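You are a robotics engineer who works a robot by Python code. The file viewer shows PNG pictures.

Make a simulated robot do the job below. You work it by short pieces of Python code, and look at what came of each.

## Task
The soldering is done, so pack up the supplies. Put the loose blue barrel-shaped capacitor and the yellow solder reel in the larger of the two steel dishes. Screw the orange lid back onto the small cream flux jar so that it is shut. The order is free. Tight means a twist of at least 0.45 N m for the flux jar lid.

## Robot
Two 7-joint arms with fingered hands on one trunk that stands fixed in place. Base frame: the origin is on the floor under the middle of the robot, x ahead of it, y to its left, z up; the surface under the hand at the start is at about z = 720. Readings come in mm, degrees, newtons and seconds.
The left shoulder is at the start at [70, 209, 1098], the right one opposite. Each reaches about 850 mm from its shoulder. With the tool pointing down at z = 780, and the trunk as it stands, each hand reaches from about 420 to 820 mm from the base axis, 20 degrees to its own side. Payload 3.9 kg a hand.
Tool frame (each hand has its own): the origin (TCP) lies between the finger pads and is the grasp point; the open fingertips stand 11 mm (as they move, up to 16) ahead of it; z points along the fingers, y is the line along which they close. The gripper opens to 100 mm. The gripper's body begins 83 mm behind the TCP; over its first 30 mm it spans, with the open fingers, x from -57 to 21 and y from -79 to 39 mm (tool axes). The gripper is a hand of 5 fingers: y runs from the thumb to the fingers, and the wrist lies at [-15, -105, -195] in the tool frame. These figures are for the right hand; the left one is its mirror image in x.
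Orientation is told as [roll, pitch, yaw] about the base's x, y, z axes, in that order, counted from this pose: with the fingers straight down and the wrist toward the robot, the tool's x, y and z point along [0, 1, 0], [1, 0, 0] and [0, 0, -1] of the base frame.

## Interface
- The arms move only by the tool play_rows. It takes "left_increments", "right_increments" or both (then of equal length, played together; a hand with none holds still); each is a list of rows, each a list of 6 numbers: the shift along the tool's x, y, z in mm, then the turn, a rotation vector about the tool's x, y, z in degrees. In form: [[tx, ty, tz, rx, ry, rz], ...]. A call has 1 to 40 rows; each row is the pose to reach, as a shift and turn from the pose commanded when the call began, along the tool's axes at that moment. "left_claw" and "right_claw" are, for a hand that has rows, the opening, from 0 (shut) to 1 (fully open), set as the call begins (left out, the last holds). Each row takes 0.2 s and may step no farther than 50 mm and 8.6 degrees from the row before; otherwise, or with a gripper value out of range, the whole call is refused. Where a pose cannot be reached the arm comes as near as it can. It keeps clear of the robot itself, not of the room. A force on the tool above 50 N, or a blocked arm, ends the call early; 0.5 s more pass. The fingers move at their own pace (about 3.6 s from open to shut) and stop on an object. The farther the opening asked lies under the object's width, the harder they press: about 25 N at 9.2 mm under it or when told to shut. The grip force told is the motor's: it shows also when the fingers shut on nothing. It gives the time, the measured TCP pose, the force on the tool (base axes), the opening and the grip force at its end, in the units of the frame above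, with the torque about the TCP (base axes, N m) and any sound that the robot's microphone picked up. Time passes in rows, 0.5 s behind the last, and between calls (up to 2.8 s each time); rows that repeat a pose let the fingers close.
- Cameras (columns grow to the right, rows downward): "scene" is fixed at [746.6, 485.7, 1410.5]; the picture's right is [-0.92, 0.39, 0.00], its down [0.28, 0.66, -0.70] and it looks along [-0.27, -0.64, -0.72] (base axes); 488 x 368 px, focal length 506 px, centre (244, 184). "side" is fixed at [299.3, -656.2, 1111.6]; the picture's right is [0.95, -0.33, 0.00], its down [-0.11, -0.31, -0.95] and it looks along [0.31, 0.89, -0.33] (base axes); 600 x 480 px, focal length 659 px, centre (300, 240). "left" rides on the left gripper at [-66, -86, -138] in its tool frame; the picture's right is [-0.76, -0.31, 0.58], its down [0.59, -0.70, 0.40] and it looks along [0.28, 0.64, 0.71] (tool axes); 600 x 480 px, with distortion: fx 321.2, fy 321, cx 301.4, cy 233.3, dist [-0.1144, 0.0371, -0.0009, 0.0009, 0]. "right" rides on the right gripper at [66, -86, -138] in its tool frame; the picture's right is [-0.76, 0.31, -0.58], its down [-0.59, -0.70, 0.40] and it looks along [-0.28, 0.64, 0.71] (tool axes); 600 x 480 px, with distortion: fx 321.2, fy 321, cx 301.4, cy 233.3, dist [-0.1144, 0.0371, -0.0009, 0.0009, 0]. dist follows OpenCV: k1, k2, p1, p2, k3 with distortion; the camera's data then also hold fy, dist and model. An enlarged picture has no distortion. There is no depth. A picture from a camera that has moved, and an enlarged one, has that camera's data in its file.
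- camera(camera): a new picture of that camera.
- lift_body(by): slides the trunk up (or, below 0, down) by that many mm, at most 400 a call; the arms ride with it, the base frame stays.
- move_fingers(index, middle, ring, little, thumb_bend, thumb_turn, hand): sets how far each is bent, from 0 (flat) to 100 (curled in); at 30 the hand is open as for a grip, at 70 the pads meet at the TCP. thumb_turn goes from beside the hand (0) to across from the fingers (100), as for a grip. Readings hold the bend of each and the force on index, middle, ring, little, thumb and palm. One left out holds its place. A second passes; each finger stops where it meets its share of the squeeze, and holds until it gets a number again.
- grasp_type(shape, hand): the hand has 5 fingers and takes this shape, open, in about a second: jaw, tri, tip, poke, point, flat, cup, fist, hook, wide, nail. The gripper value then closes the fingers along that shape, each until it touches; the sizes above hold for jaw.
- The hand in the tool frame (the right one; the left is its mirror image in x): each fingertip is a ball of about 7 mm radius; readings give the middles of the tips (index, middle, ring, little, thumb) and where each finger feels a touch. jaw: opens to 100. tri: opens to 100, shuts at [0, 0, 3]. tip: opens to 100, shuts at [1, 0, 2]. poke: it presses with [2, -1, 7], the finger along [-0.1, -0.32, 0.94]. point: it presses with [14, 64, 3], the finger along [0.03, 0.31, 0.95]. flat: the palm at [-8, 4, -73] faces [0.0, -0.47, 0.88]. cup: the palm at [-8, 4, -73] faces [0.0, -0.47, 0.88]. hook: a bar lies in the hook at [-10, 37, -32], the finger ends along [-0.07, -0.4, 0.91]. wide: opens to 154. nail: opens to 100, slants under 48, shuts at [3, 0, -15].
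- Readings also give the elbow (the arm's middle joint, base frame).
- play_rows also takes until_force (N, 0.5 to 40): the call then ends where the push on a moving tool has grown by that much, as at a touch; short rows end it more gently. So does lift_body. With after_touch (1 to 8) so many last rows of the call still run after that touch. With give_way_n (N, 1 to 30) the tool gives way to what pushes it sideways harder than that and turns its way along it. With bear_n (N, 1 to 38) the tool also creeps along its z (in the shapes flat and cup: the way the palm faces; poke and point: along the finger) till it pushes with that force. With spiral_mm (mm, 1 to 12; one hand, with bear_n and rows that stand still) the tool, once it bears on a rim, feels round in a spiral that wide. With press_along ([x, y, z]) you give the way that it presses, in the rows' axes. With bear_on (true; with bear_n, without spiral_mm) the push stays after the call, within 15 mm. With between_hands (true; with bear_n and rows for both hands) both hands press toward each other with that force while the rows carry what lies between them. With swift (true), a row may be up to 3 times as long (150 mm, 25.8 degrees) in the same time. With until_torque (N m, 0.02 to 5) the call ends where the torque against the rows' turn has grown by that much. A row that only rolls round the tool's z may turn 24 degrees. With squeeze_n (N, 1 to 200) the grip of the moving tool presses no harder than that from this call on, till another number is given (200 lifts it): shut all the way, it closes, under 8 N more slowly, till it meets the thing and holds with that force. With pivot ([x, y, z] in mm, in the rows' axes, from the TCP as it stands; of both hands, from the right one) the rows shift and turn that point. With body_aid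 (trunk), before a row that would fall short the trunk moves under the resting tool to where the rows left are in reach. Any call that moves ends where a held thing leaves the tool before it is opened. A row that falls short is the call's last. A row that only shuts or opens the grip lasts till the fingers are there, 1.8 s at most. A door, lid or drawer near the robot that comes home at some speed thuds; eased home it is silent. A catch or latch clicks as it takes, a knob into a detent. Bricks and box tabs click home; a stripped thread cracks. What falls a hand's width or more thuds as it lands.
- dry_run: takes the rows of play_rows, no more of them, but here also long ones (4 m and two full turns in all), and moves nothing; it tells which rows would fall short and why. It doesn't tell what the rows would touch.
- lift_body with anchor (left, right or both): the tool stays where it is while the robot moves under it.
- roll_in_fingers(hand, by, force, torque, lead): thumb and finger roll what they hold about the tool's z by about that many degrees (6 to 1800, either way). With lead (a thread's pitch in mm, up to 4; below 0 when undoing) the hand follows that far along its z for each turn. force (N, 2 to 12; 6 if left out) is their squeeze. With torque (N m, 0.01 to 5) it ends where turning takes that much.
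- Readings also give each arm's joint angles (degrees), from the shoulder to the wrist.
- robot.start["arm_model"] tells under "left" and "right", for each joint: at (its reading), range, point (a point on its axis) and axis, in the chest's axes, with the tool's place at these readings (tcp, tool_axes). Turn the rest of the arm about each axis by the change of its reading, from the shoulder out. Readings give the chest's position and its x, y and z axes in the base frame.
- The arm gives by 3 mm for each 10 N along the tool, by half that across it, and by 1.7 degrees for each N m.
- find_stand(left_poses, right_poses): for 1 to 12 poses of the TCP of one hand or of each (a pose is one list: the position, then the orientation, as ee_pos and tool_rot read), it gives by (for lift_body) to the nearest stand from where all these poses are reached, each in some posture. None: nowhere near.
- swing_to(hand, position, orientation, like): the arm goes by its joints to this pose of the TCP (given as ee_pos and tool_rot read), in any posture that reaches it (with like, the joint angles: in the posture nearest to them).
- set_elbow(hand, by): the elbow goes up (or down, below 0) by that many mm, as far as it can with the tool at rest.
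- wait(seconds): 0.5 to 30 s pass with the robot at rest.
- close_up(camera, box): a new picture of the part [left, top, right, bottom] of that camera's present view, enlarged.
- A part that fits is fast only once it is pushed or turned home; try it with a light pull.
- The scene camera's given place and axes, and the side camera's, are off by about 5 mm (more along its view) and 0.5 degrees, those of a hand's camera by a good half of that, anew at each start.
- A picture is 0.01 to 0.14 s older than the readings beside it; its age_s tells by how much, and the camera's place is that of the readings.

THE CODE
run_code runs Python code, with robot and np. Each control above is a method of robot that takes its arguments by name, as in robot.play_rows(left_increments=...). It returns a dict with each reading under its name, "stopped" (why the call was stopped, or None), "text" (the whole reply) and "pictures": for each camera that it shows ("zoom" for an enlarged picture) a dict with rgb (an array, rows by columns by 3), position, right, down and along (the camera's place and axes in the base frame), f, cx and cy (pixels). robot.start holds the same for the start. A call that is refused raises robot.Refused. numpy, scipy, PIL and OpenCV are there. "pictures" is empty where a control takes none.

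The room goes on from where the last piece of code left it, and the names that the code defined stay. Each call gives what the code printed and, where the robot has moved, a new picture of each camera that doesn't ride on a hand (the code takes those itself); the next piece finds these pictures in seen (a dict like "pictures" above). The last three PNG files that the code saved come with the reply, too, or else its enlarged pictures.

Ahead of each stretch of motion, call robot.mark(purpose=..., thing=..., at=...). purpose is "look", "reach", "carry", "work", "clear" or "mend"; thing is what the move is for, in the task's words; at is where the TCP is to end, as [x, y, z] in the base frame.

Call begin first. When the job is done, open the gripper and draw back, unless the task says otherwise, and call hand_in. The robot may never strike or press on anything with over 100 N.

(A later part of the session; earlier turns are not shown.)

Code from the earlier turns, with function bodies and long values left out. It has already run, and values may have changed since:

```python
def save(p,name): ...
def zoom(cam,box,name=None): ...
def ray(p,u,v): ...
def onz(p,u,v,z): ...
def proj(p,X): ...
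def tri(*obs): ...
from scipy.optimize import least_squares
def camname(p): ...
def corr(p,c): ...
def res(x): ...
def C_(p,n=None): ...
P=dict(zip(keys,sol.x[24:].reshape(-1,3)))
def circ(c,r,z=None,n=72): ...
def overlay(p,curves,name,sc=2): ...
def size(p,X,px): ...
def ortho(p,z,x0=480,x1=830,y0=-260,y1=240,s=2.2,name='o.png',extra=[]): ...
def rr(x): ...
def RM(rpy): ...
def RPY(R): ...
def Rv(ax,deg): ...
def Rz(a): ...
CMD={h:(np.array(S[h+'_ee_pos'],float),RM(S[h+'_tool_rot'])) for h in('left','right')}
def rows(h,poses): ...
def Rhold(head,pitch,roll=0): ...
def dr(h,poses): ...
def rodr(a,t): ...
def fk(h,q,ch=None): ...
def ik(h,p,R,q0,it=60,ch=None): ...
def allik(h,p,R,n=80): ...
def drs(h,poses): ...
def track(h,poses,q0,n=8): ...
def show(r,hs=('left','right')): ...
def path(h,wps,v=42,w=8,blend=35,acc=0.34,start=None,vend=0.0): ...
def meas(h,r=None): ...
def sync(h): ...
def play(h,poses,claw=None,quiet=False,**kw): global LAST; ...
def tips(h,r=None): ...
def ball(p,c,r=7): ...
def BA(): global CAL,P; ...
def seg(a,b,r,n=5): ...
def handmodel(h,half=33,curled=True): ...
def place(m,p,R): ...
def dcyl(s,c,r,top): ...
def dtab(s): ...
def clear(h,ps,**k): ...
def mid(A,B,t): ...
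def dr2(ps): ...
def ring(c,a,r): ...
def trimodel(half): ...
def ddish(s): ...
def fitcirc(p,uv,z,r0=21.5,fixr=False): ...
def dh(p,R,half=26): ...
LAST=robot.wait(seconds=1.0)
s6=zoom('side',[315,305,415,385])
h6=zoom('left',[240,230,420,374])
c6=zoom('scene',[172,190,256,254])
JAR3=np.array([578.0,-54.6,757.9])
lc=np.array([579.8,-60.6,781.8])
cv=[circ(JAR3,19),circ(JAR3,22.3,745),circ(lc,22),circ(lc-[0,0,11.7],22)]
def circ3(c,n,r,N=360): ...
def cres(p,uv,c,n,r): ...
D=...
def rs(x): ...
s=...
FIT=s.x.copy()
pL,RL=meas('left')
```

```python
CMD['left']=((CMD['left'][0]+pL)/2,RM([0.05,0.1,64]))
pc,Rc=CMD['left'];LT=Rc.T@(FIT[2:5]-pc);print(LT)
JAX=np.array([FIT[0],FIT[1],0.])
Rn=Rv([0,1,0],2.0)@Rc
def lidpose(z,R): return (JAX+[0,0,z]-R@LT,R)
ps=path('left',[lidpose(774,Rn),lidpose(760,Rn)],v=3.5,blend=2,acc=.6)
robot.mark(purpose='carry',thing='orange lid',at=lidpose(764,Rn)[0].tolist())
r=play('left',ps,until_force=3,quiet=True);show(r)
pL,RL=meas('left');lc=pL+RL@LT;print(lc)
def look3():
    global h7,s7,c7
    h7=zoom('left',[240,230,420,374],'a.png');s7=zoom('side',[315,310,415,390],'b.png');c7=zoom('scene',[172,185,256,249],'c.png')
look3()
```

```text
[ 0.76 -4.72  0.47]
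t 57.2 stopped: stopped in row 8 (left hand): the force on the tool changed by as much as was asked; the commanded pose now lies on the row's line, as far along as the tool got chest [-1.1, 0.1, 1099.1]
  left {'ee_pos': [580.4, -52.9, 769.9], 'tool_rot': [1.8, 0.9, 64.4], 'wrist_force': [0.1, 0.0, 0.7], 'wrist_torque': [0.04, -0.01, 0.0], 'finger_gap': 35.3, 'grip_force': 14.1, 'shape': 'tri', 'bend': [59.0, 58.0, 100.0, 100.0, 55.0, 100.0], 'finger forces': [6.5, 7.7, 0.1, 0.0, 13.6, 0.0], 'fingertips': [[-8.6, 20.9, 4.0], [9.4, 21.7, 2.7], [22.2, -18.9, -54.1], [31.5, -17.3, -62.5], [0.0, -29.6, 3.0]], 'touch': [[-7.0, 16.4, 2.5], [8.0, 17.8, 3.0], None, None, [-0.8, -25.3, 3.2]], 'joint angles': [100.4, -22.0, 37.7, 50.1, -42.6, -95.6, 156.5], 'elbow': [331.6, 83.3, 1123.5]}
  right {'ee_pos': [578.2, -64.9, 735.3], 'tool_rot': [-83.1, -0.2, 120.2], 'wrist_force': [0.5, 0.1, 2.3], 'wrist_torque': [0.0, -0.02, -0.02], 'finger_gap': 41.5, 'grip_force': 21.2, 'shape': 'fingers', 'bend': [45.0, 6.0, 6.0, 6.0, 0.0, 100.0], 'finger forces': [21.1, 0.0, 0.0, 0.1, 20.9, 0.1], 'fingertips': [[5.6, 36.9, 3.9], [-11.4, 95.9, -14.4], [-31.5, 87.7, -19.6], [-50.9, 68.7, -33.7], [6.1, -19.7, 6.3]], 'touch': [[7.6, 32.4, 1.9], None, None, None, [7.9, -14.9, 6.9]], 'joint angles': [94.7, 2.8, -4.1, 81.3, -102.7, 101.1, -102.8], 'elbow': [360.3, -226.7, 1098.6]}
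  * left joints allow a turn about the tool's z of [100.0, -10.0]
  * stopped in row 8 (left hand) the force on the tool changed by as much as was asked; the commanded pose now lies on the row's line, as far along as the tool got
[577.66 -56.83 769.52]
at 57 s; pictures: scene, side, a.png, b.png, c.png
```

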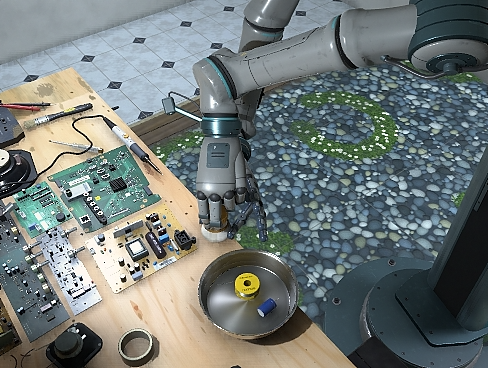

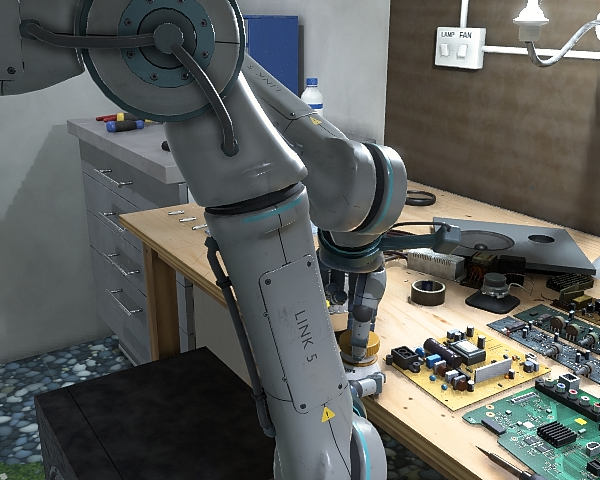

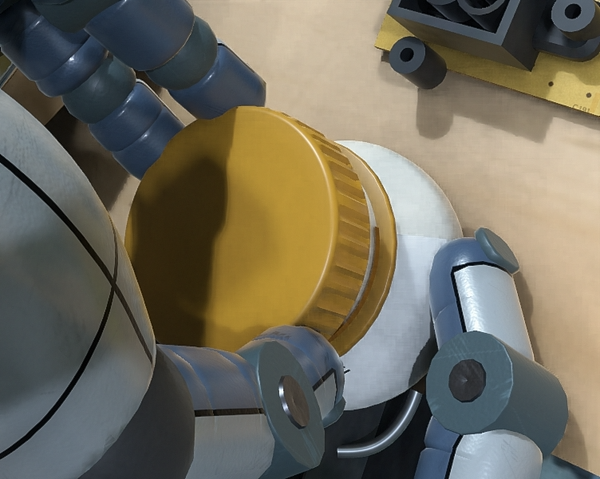

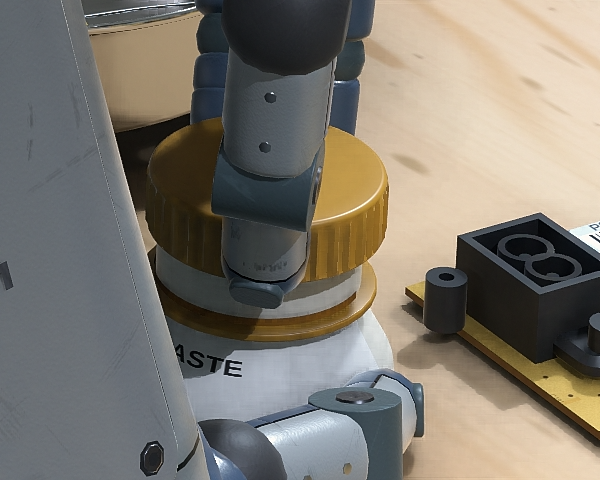

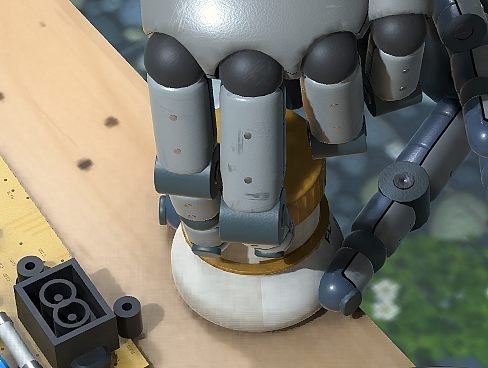

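```python
J=np.r_[FIT[:2],757.4]
def ov(z):
    cv=[circ(J,22.3,744.4),circ(J,21.4,z),circ(J,22.2,z-11.2)]
    def sh(p,o): q=dict(p);q['cx']=p['cx']+o[0];q['cy']=p['cy']+o[1];return q
    overlay(sh(C_(h7,'left'),FIT[9:11]),cv,'a.png');overlay(sh(C_(s7),FIT[7:9]),cv,'b.png');overlay(sh(C_(c7),FIT[11:13]),cv,'c.png')
ov(769)
```

```text
at 57 s; pictures: a.png, b.png, c.png
```

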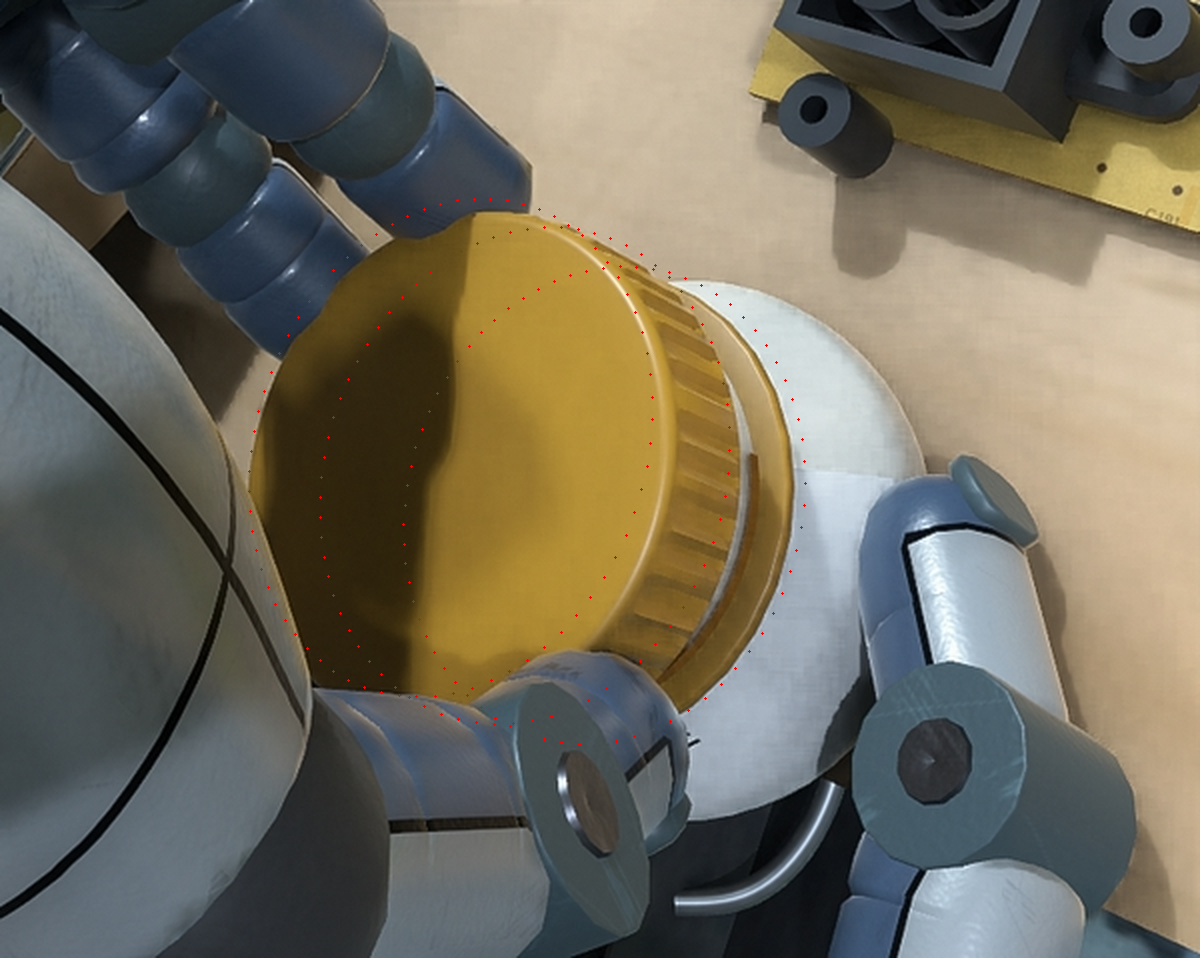

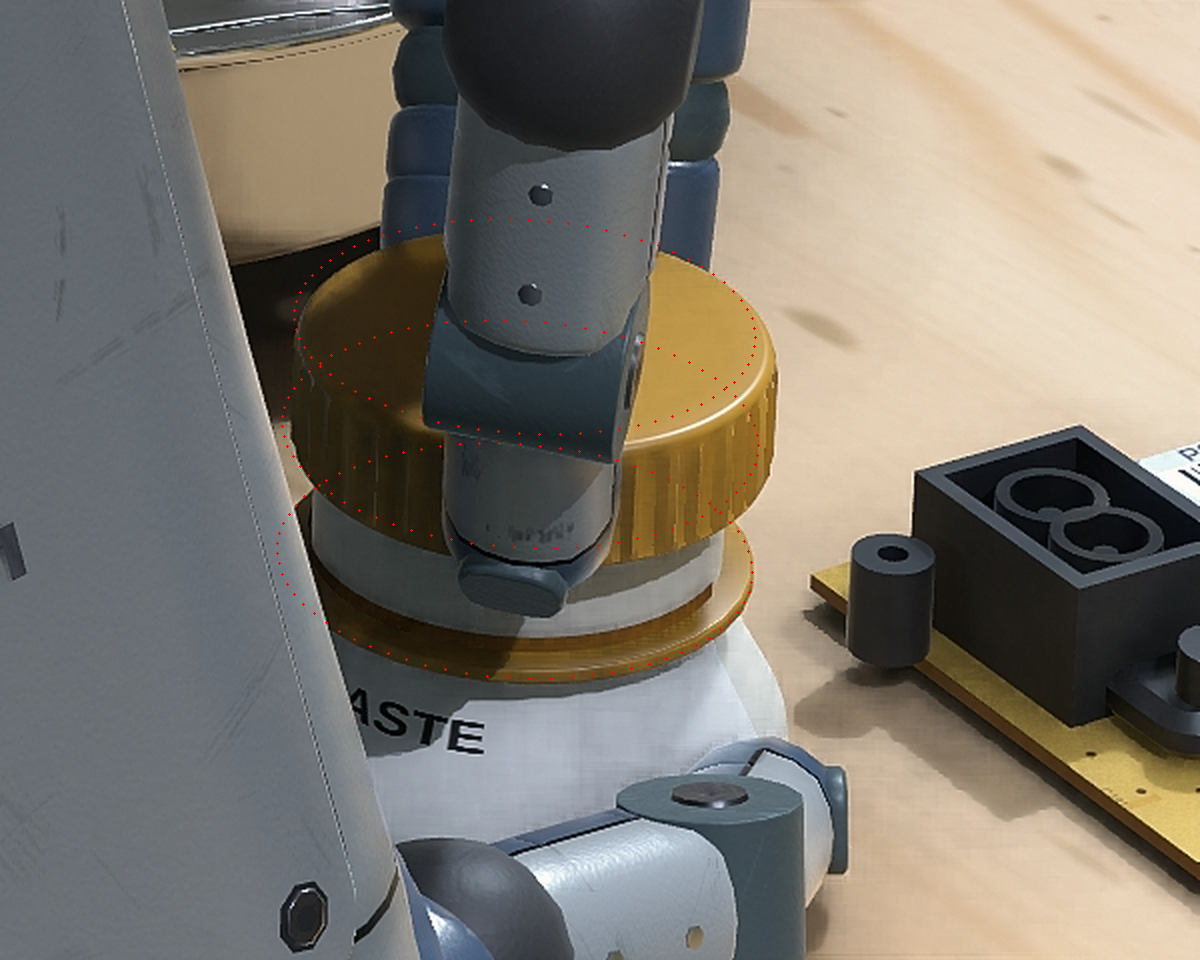

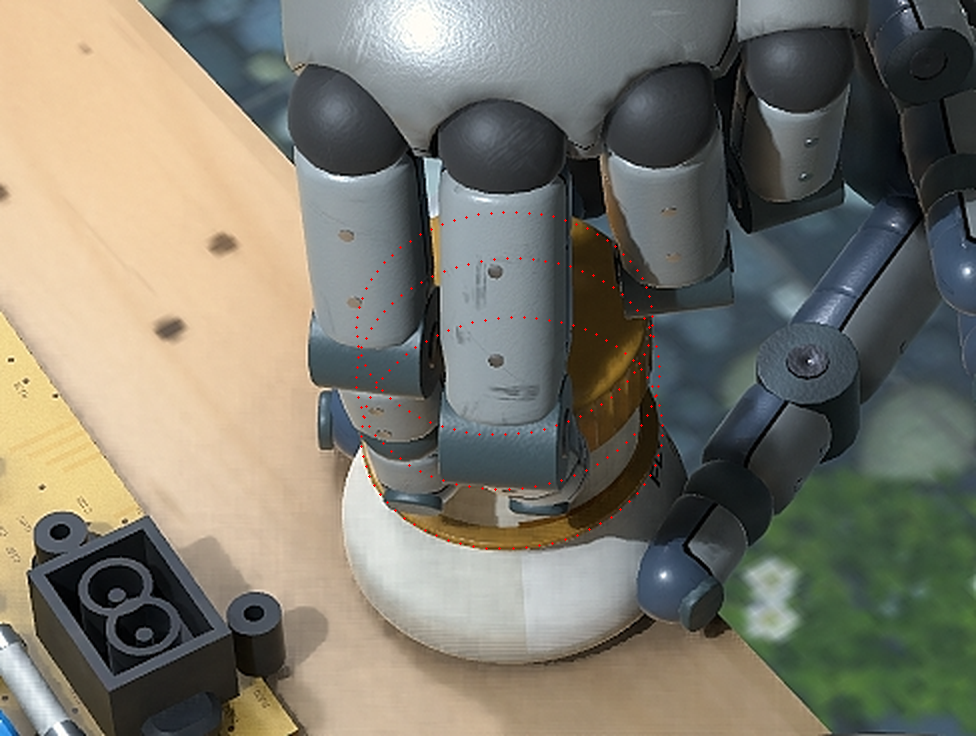

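```python
sync('left');p0,Rn=CMD['left']
robot.mark(purpose='work',thing='orange lid',at=(p0+[-0.3,2.2,-4]).tolist())
ps=[(p0+np.array([-0.3,2.2,0])*min(1,t),Rn) for t in (.35,.7,1,1,1,1)]
r=play('left',ps,bear_n=4,press_along=(Rn.T@[0,0,-1]).tolist(),quiet=True);show(r)
pL,RL=meas('left');print(pL+RL@LT)
look3();ov((pL+RL@LT)[2]-1)
```

```text
t 58.7 stopped: None chest [-1.2, 0.2, 1099.2]
  left {'ee_pos': [579.6, -51.3, 761.8], 'tool_rot': [1.7, 0.9, 64.3], 'wrist_force': [-1.9, 0.4, 3.6], 'mean force': [-0.12, -0.29, 0.98], 'wrist_torque': [0.02, -0.01, 0.02], 'finger_gap': 35.2, 'grip_force': 14.3, 'shape': 'tri', 'bend': [59.0, 59.0, 100.0, 100.0, 55.0, 100.0], 'finger forces': [6.3, 7.4, 0.1, 0.0, 13.2, 0.0], 'fingertips': [[-8.6, 20.9, 4.0], [9.4, 21.7, 2.7], [22.2, -18.9, -54.1], [31.5, -17.3, -62.5], [0.0, -29.6, 3.0]], 'touch': [[-6.9, 16.8, 2.9], [7.0, 18.3, 3.0], None, None, [0.3, -25.2, 1.0]], 'joint angles': [99.9, -21.9, 37.1, 50.2, -43.1, -94.6, 156.4], 'elbow': [328.8, 85.7, 1120.9]}
  right {'ee_pos': [578.3, -64.8, 735.4], 'tool_rot': [-83.1, -0.2, 120.2], 'wrist_force': [1.6, 0.6, 2.1], 'mean force': [0.79, 0.14, 1.76], 'wrist_torque': [0.01, 0.0, 0.0], 'finger_gap': 41.5, 'grip_force': 21.7, 'shape': 'fingers', 'bend': [45.0, 6.0, 6.0, 6.0, 0.0, 100.0], 'finger forces': [21.0, 0.0, 0.1, 0.1, 20.8, 0.1], 'fingertips': [[5.6, 36.9, 3.9], [-11.4, 95.9, -14.4], [-31.5, 87.7, -19.6], [-50.9, 68.7, -33.7], [6.1, -19.7, 6.3]], 'touch': [[8.8, 32.9, 2.4], None, None, None, [8.1, -14.9, 7.1]], 'joint angles': [94.7, 2.8, -4.1, 81.2, -102.7, 101.1, -102.8], 'elbow': [360.3, -226.7, 1098.6]}
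  * left joints allow a turn about the tool's z of [100.0, -10.0]
[576.86 -55.23 761.42]
at 59 s; pictures: scene, side, a.png, b.png, c.png
```

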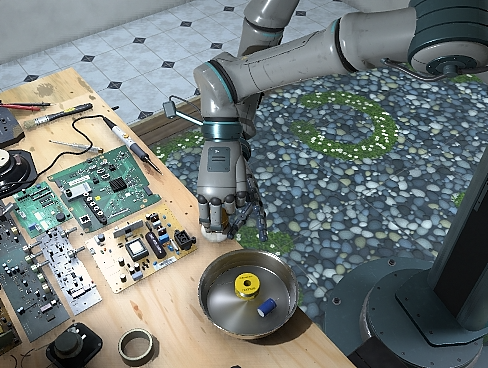

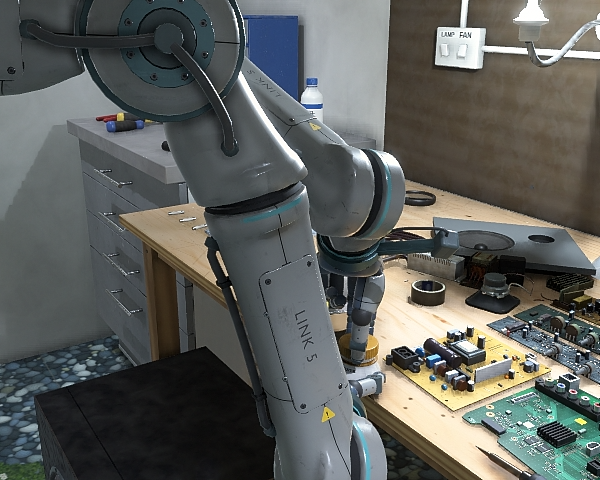

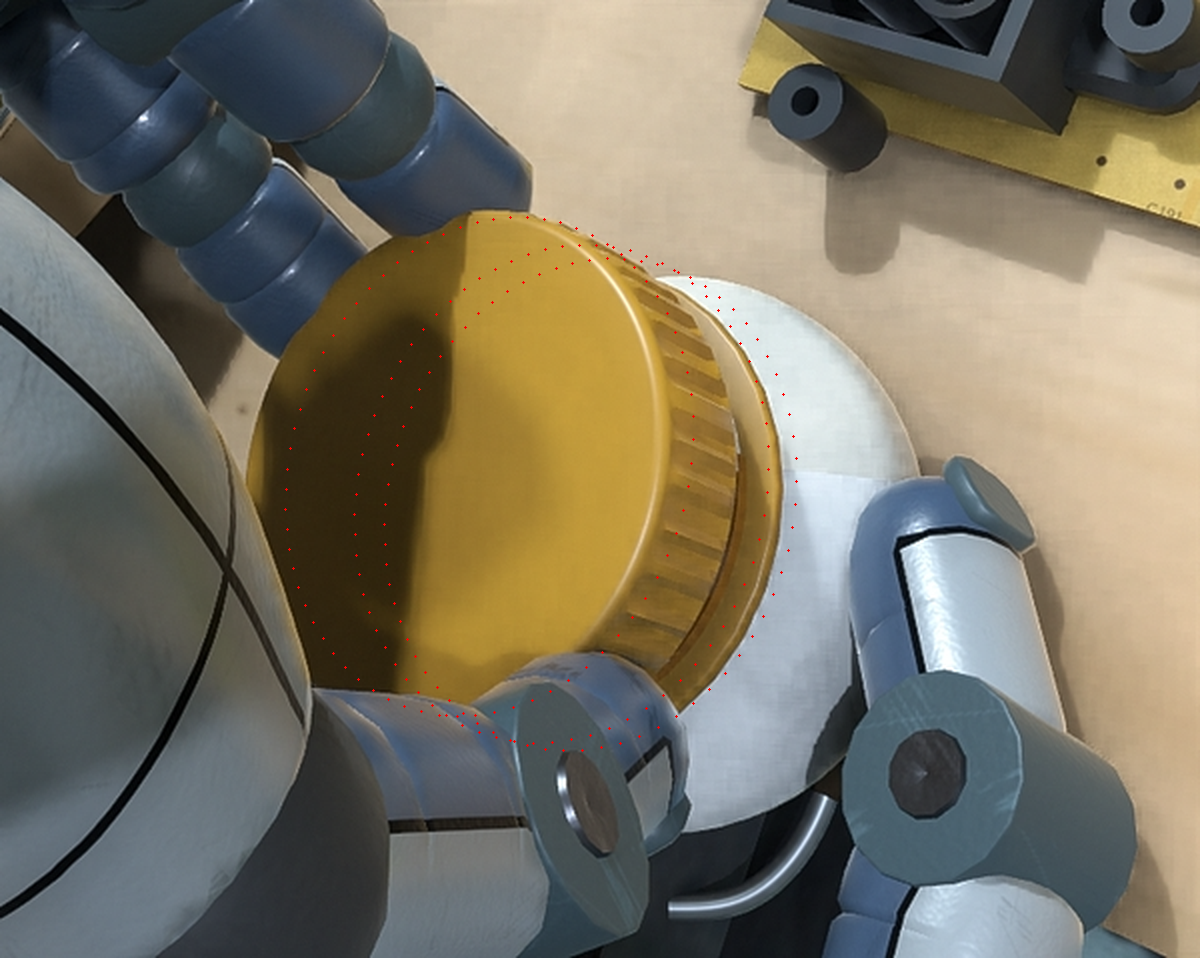

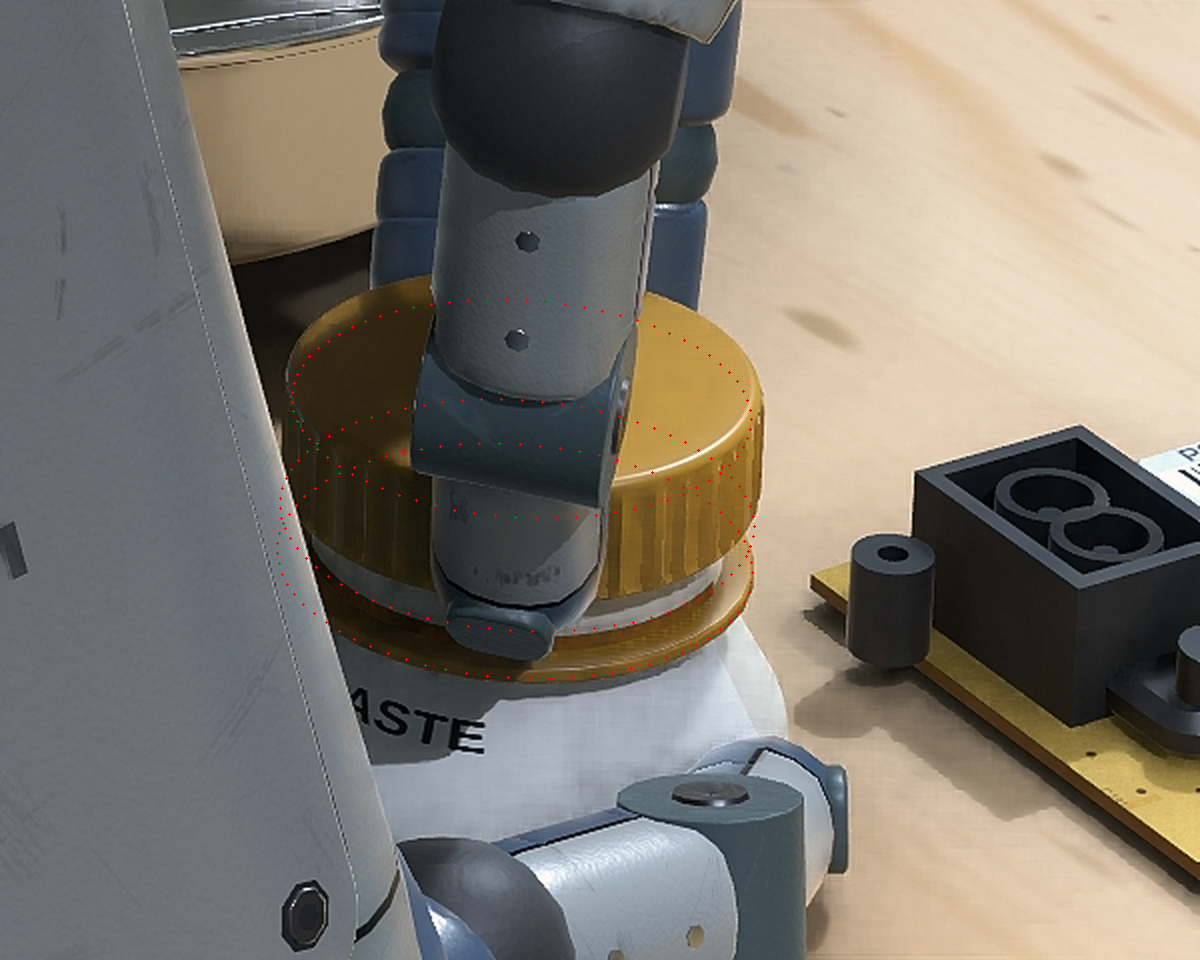

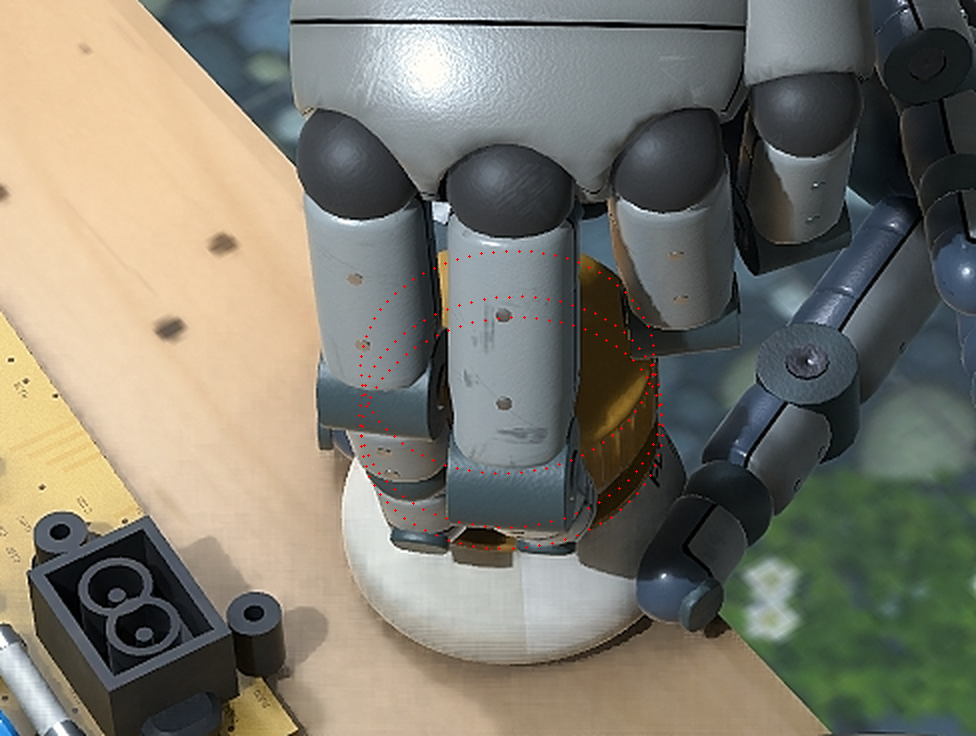

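```python
def stroke(deg,axis,step=8.4,dz=0,start=None):
    p0,R=start or CMD['left'];n=1
    while True:
        st=np.array([min(1,.5*(i+1),.5*(n-i)) for i in range(n)])
        if st.sum()*step>=abs(deg): break
        n+=1
    ax=np.r_[axis[:2],p0[2]]
    return [(ax+Rz(a_)@(p0-ax)+[0,0,dz*a_/deg],Rz(a_)@R) for a_ in np.cumsum(st)/st.sum()*deg]
sync('left');pL,RL=CMD['left'];AX=pL+RL@[0.3,-4.6,0.5]
ps=stroke(-176,AX);t=drs('left',ps);print(len(ps),t)
if t.startswith('every'):
    robot.mark(purpose='work',thing='orange lid',at=ps[-1][0].tolist())
    r=play('left',ps,bear_n=5,until_torque=0.25,quiet=True);show(r)
    pL,RL=meas('left');print(pL+RL@LT)
    look3()
```

```text
22 every row is in reach
t 63.7 stopped: None chest [-1.3, 0.3, 1099.1]
  left {'ee_pos': [577.0, -58.0, 759.4], 'tool_rot': [1.6, 0.4, -111.9], 'wrist_force': [0.5, 3.0, 3.6], 'wrist_torque': [-0.03, 0.04, 0.03], 'finger_gap': 35.7, 'grip_force': 13.7, 'shape': 'tri', 'bend': [60.0, 59.0, 100.0, 100.0, 55.0, 100.0], 'finger forces': [6.5, 6.1, 0.0, 0.0, 13.6, 0.1], 'fingertips': [[-8.6, 20.9, 4.0], [8.5, 20.6, 3.4], [22.2, -18.9, -54.1], [31.5, -17.3, -62.5], [-0.6, -30.1, 3.0]], 'touch': [[-7.3, 17.6, 2.5], [5.9, 16.6, 2.9], None, None, [-0.8, -25.7, 1.5]], 'joint angles': [79.4, 7.5, 81.3, 45.8, -30.6, -79.0, -63.3], 'elbow': [352.1, 219.2, 1042.7]}
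  right {'ee_pos': [577.1, -66.1, 734.9], 'tool_rot': [-83.1, -0.4, 120.1], 'wrist_force': [0.7, -2.6, 3.5], 'wrist_torque': [0.0, 0.04, -0.07], 'finger_gap': 41.5, 'grip_force': 21.5, 'shape': 'fingers', 'bend': [45.0, 6.0, 6.0, 6.0, 0.0, 100.0], 'finger forces': [20.5, 0.0, 0.0, 0.0, 22.2, 0.0], 'fingertips': [[5.6, 36.9, 3.9], [-11.4, 95.9, -14.4], [-31.5, 87.7, -19.6], [-50.9, 68.7, -33.7], [6.1, -19.7, 6.3]], 'touch': [[8.5, 32.4, 3.1], None, None, None, [8.0, -14.5, 6.6]], 'joint angles': [94.8, 2.9, -4.2, 81.5, -102.7, 101.1, -102.9], 'elbow': [360.3, -226.7, 1098.6]}
  * left joints allow a turn about the tool's z of [10.0, -50.0]
[579.48 -53.9  758.98]
at 64 s; pictures: scene, side, a.png, b.png, c.png
```

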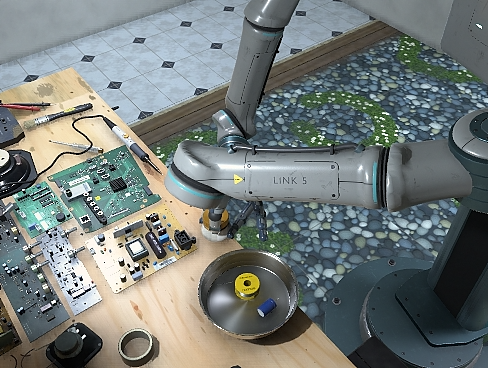

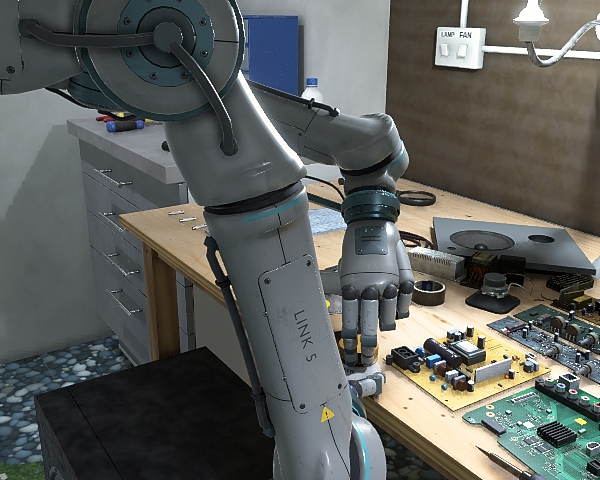

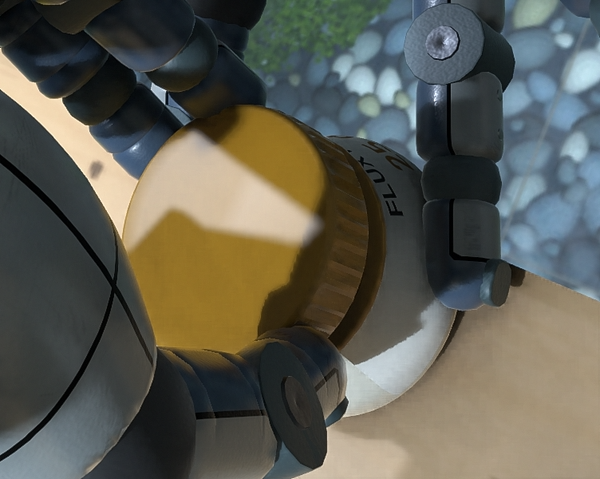

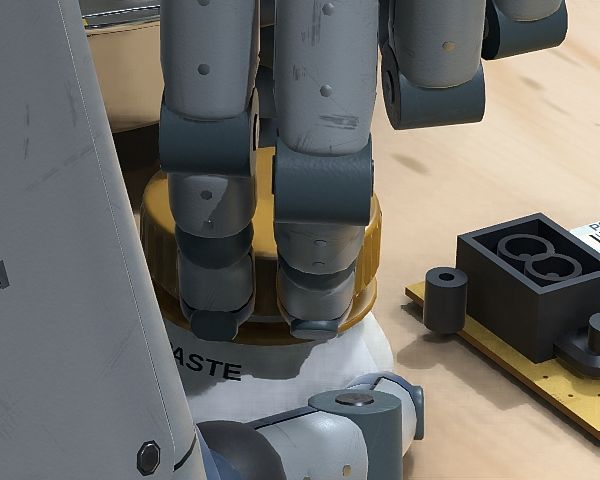

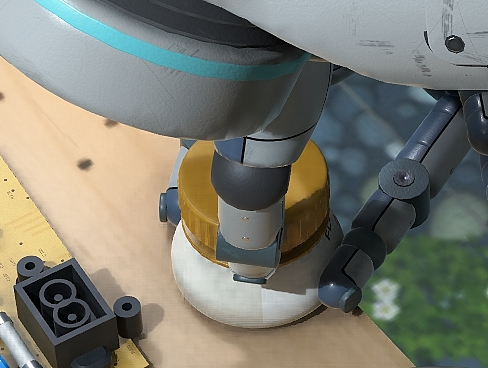

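```python
sync('left');pL,RL=CMD['left'];AX=pL+RL@[0.0,-5.3,0.5];print(AX)
def unwind(y0,y1,AX,z1,lt1=-1.0):
    pL,RL=CMD['left'];out=[];n=int(np.ceil((y1-y0)/8.2))+1
    st=np.array([min(1,.5*(i+1),.5*(n-i)) for i in range(n)]);R1=RM([0,0,y0]);l0=RL.T@(np.r_[AX[:2],pL[2]]-pL)
    for t in np.cumsum(st)/st.sum():
        k=min(1,t*8);R=Rz((y1-y0)*t)@mid(RL,R1,min(1,t*3));l=l0*(1-k)+np.array([0,lt1,0])*k
        out.append((np.r_[AX[:2],pL[2]+(z1-pL[2])*t+3*min(1,t*6,(1-t)*6)]-R@l,R))
    return out
AXm=(AX+np.r_[577,-55.2,AX[2]])/2
ps=unwind(-111.9,60,AXm,760.0);t=drs('left',ps);print(len(ps),t)
if t.startswith('every'):
    robot.mark(purpose='work',thing='orange lid',at=ps[-1][0].tolist())
    r=play('left',[CMD['left']],claw=0.55,quiet=True);print(r['left_fingertips'],r['left_finger forces'])
    r=play('left',ps,quiet=True);show(r)
    look3();ov(761.5)
```

```text
[578.99 -53.08 758.94]
22 every row is in reach
[[-9.5, 33.7, 3.3], [8.1, 33.7, 4.1], [24.2, -16.6, -42.7], [31.6, -17.2, -50.7], [-0.3, -36.2, 2.8]] [0.0, 0.0, 0.1, 0.1, 0.1, 0.0]
t 72.1 stopped: None chest [0.1, -0.5, 1100.0]
  left {'ee_pos': [577.5, -55.4, 759.1], 'tool_rot': [0.2, -0.3, 60.0], 'wrist_force': [-0.8, 1.1, 0.5], 'wrist_torque': [0.0, 0.02, 0.0], 'finger_gap': 54.2, 'grip_force': 0.0, 'shape': 'tri', 'bend': [49.0, 48.0, 94.0, 96.0, 48.0, 100.0], 'finger forces': [0.0, 0.0, 0.0, 0.0, 0.0, 0.0], 'fingertips': [[-9.5, 33.7, 3.3], [8.1, 33.7, 4.1], [24.3, -16.7, -40.1], [33.3, -16.8, -49.5], [-0.3, -36.2, 2.8]], 'joint angles': [98.1, -17.9, 44.4, 55.4, 67.1, 95.8, -78.3], 'elbow': [339.7, 99.0, 1113.2]}
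  right {'ee_pos': [578.4, -65.6, 735.5], 'tool_rot': [-83.1, -0.4, 120.1], 'wrist_force': [-0.2, -0.1, 3.1], 'wrist_torque': [-0.01, 0.01, 0.0], 'finger_gap': 41.5, 'grip_force': 21.2, 'shape': 'fingers', 'bend': [45.0, 6.0, 6.0, 6.0, 0.0, 100.0], 'finger forces': [21.6, 0.0, 0.0, 0.0, 21.1, 0.0], 'fingertips': [[6.3, 37.3, 3.3], [-11.4, 95.9, -14.4], [-31.5, 87.7, -19.6], [-50.9, 68.7, -33.7], [5.6, -19.1, 6.2]], 'touch': [[7.8, 34.3, 2.1], None, None, None, [6.6, -14.7, 7.1]], 'joint angles': [94.6, 2.6, -4.3, 81.2, -102.6, 101.3, -102.9], 'elbow': [360.1, -224.8, 1092.7]}
  * left joints allow a turn about the tool's z of [100.0, -20.0]
at 72 s; pictures: scene, side, a.png, b.png, c.png
```

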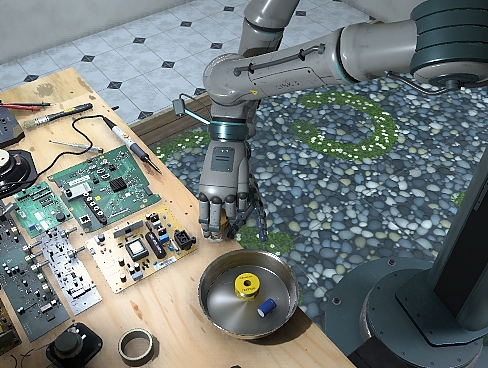

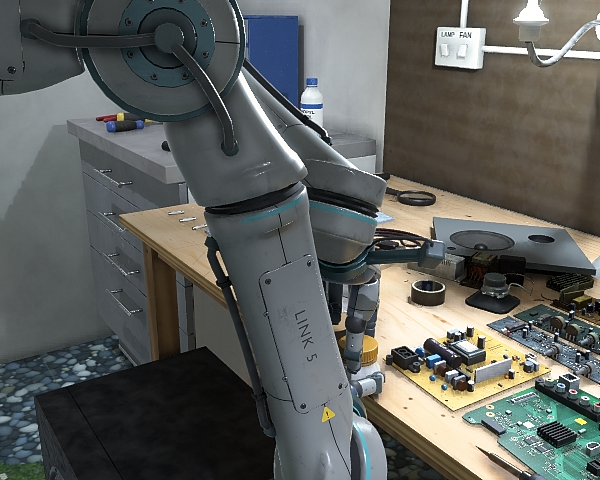

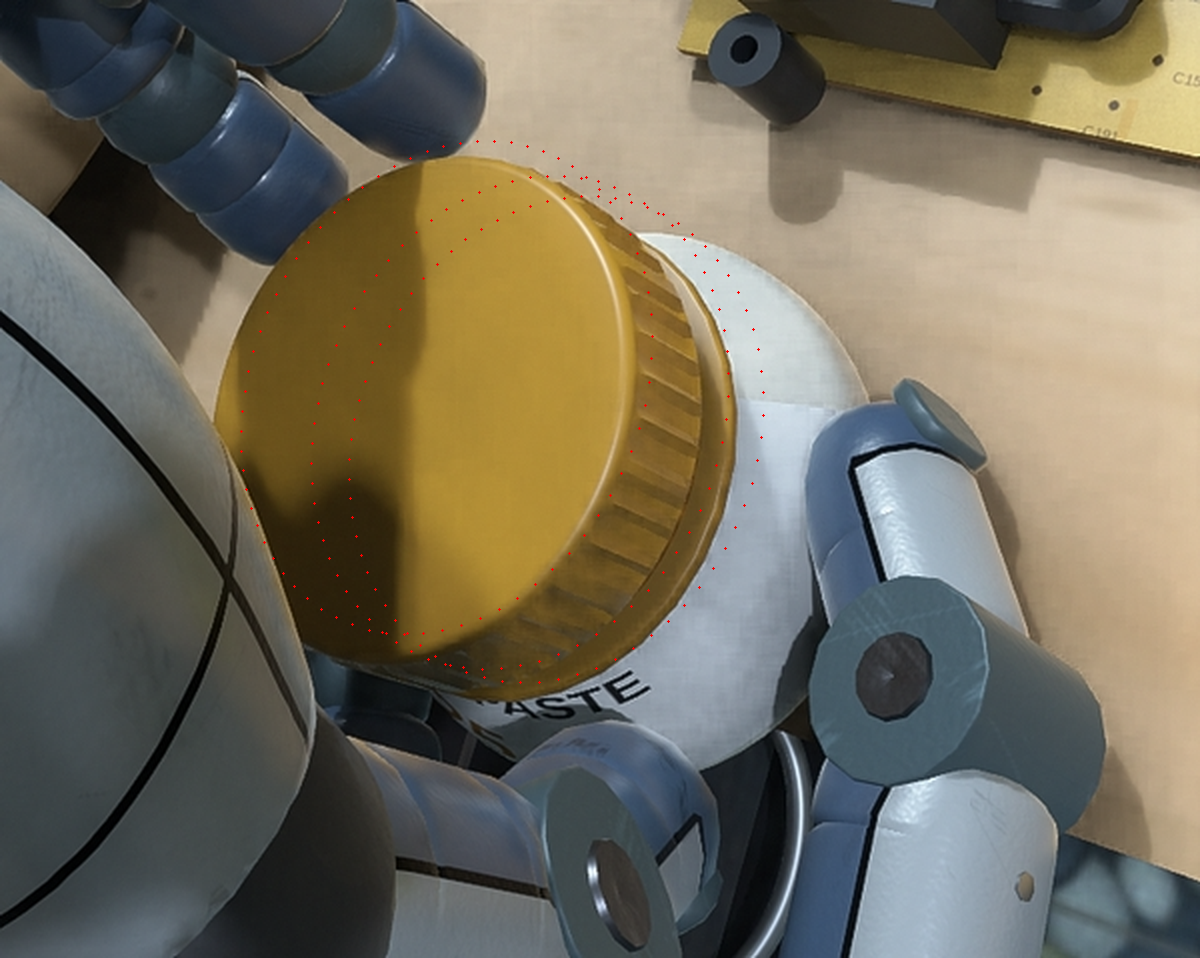

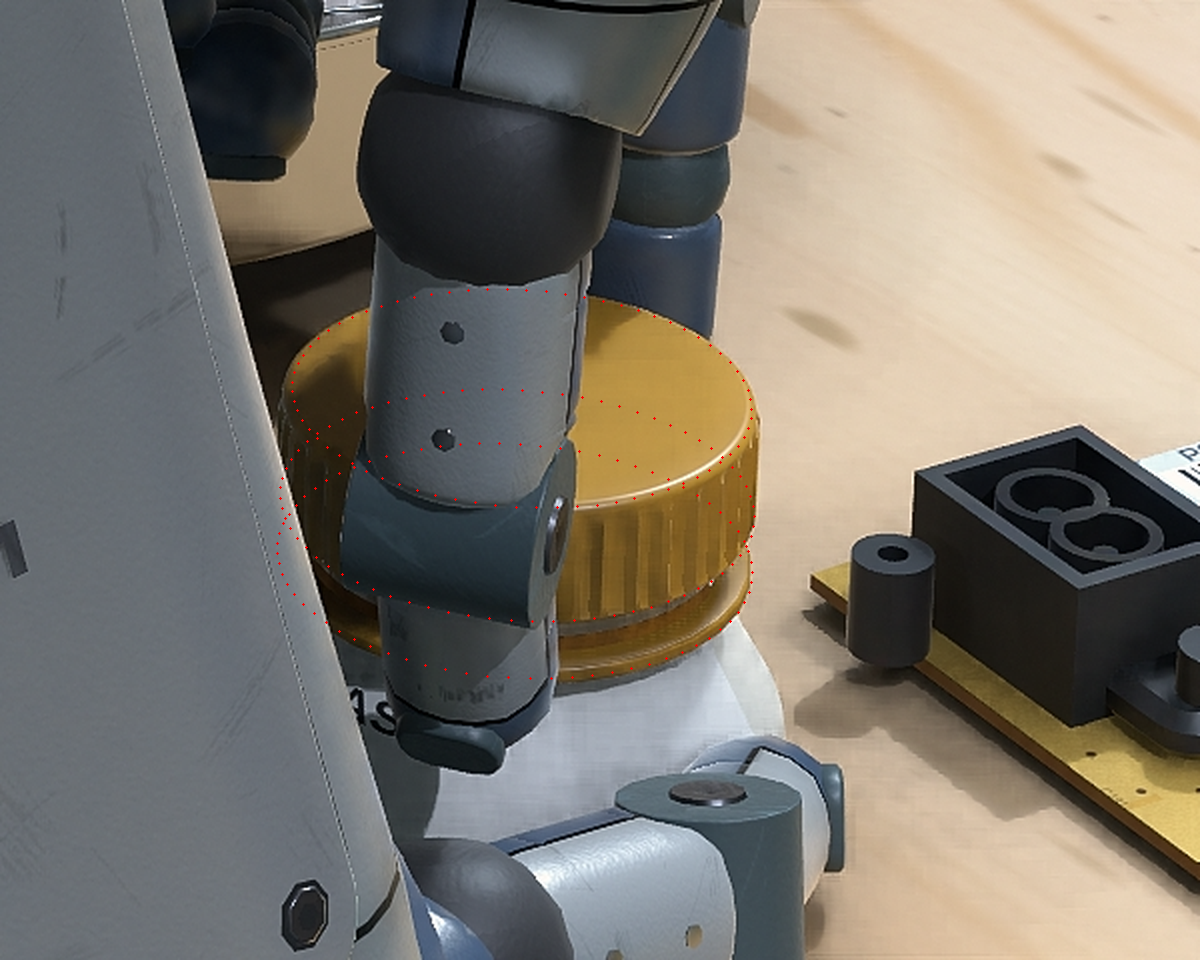

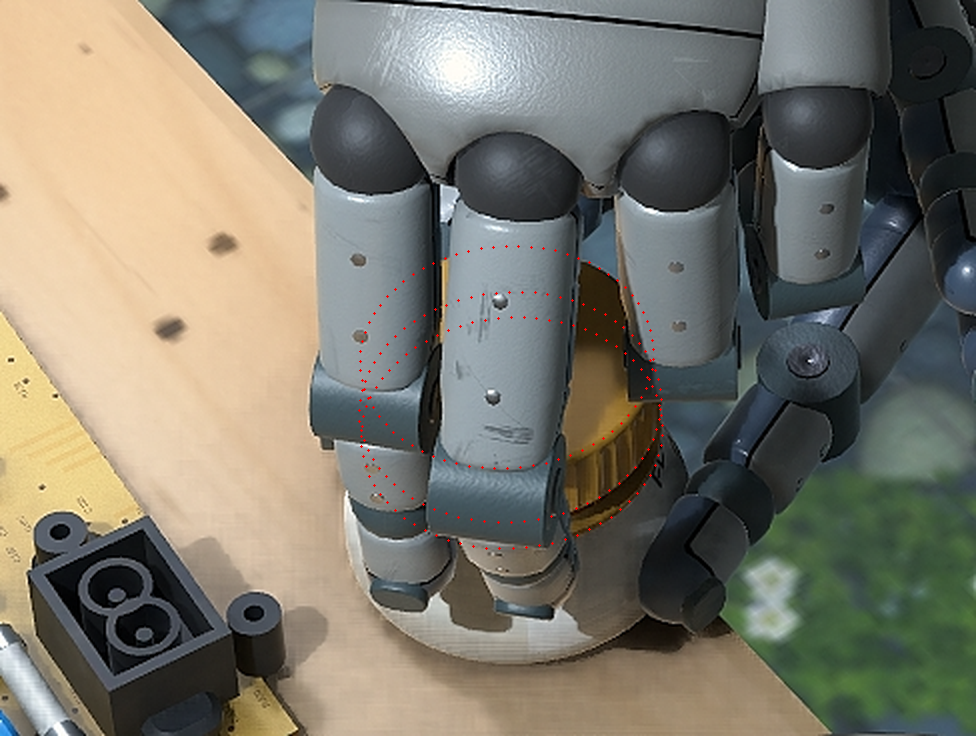

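```python
pc,Rc=CMD['left'];AX=pc+Rc@[0,-0.8,0]
for deg in (-176,-160,-140,-120,-100):
    ps=stroke(deg,AX,dz=-1.0);t=drs('left',ps);print(deg,len(ps),t[:200])
    if t.startswith('every'): break
if t.startswith('every'):
    robot.mark(purpose='work',thing='orange lid',at=ps[-1][0].tolist())
    r=play('left',[CMD['left']],claw=0,squeeze_n=14,quiet=True);show(r)
    if np.linalg.norm(r['left_wrist_force'])<8:
        r=play('left',ps,bear_n=4,until_torque=0.2,quiet=True);show(r)
    look3();ov(759.8)
```

```text
-176 22 every row is in reach
t 73.6 stopped: None chest [0.1, -0.3, 1100.0]
  left {'ee_pos': [577.9, -54.9, 759.2], 'tool_rot': [0.3, -0.4, 59.9], 'wrist_force': [1.5, 0.8, 0.8], 'mean force': [0.48, 1.13, 0.04], 'wrist_torque': [0.04, -0.03, 0.06], 'finger_gap': 38.5, 'grip_force': 13.8, 'shape': 'tri', 'bend': [56.0, 56.0, 97.0, 100.0, 54.0, 100.0], 'finger forces': [7.1, 6.9, 0.0, 0.0, 11.3, 0.1], 'fingertips': [[-8.5, 24.5, 4.0], [7.7, 24.8, 2.4], [23.7, -17.8, -46.4], [30.8, -17.1, -57.4], [-1.4, -26.5, 1.8]], 'touch': [[-7.8, 19.9, 3.5], [6.9, 19.4, 3.4], None, None, [-0.3, -22.7, 2.2]], 'joint angles': [98.1, -17.9, 44.3, 55.4, 67.1, 95.7, -78.3], 'elbow': [339.7, 99.0, 1113.2]}
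  right {'ee_pos': [578.2, -65.9, 735.6], 'tool_rot': [-83.0, -0.2, 120.2], 'wrist_force': [-0.9, -1.6, 3.5], 'mean force': [-0.58, -0.7, 2.97], 'wrist_torque': [0.0, 0.04, 0.0], 'finger_gap': 41.5, 'grip_force': 21.4, 'shape': 'fingers', 'bend': [45.0, 6.0, 6.0, 6.0, 0.0, 100.0], 'finger forces': [21.5, 0.0, 0.1, 0.0, 21.9, 0.0], 'fingertips': [[6.3, 37.3, 3.3], [-11.4, 95.9, -14.4], [-31.5, 87.7, -19.6], [-50.9, 68.7, -33.7], [5.6, -19.1, 6.2]], 'touch': [[7.2, 33.8, 2.2], None, None, None, [6.7, -14.8, 6.9]], 'joint angles': [94.6, 2.6, -4.3, 81.3, -102.7, 101.4, -102.9], 'elbow': [360.1, -224.8, 1092.7]}
  * left joints allow a turn about the tool's z of [100.0, -20.0]
t 76.7 stopped: stopped in row 13 (left hand): the torque grew by the amount asked; the commanded pose is now the measured one chest [0.0, -0.5, 1099.9]
  left {'ee_pos': [579.1, -54.7, 756.7], 'tool_rot': [0.5, 0.3, -32.2], 'wrist_force': [-1.3, 1.8, 2.0], 'wrist_torque': [0.04, 0.01, 0.2], 'finger_gap': 36.8, 'grip_force': 13.8, 'shape': 'tri', 'bend': [57.0, 58.0, 100.0, 100.0, 55.0, 99.0], 'finger forces': [5.9, 7.8, 0.1, 0.0, 13.4, 0.0], 'fingertips': [[-8.9, 24.6, 4.0], [9.6, 23.0, 2.8], [23.1, -20.8, -54.8], [31.6, -17.3, -62.5], [-4.3, -26.9, 1.4]], 'touch': [[-6.5, 19.8, 3.3], [7.8, 19.5, 3.1], None, None, [-3.7, -21.8, 1.4]], 'joint angles': [107.7, 8.1, 42.3, 87.5, 60.1, 27.0, -115.9], 'elbow': [348.7, 228.2, 1167.1]}
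  right {'ee_pos': [577.0, -65.4, 736.7], 'tool_rot': [-83.1, -0.3, 119.3], 'wrist_force': [0.0, -1.5, 1.5], 'wrist_torque': [-0.04, 0.02, -0.27], 'finger_gap': 41.3, 'grip_force': 21.9, 'shape': 'fingers', 'bend': [44.0, 6.0, 6.0, 6.0, 0.0, 100.0], 'finger forces': [20.5, 0.0, 0.0, 0.1, 22.7, 0.0], 'fingertips': [[6.3, 37.3, 3.3], [-11.4, 95.9, -14.4], [-31.5, 87.7, -19.6], [-50.9, 68.7, -33.7], [7.1, -19.2, 5.6]], 'touch': [[7.9, 33.7, 2.9], None, None, None, [7.5, -14.5, 6.9]], 'joint angles': [95.1, 2.8, -4.1, 82.3, -101.9, 101.1, -103.5], 'elbow': [358.6, -224.5, 1096.2]}
  * left joints allow a turn about the tool's z of [10.0, -110.0]
  * stopped in row 13 (left hand) the torque grew by the amount asked; the commanded pose is now the measured one
at 77 s; pictures: scene, side, a.png, b.png, c.png
```

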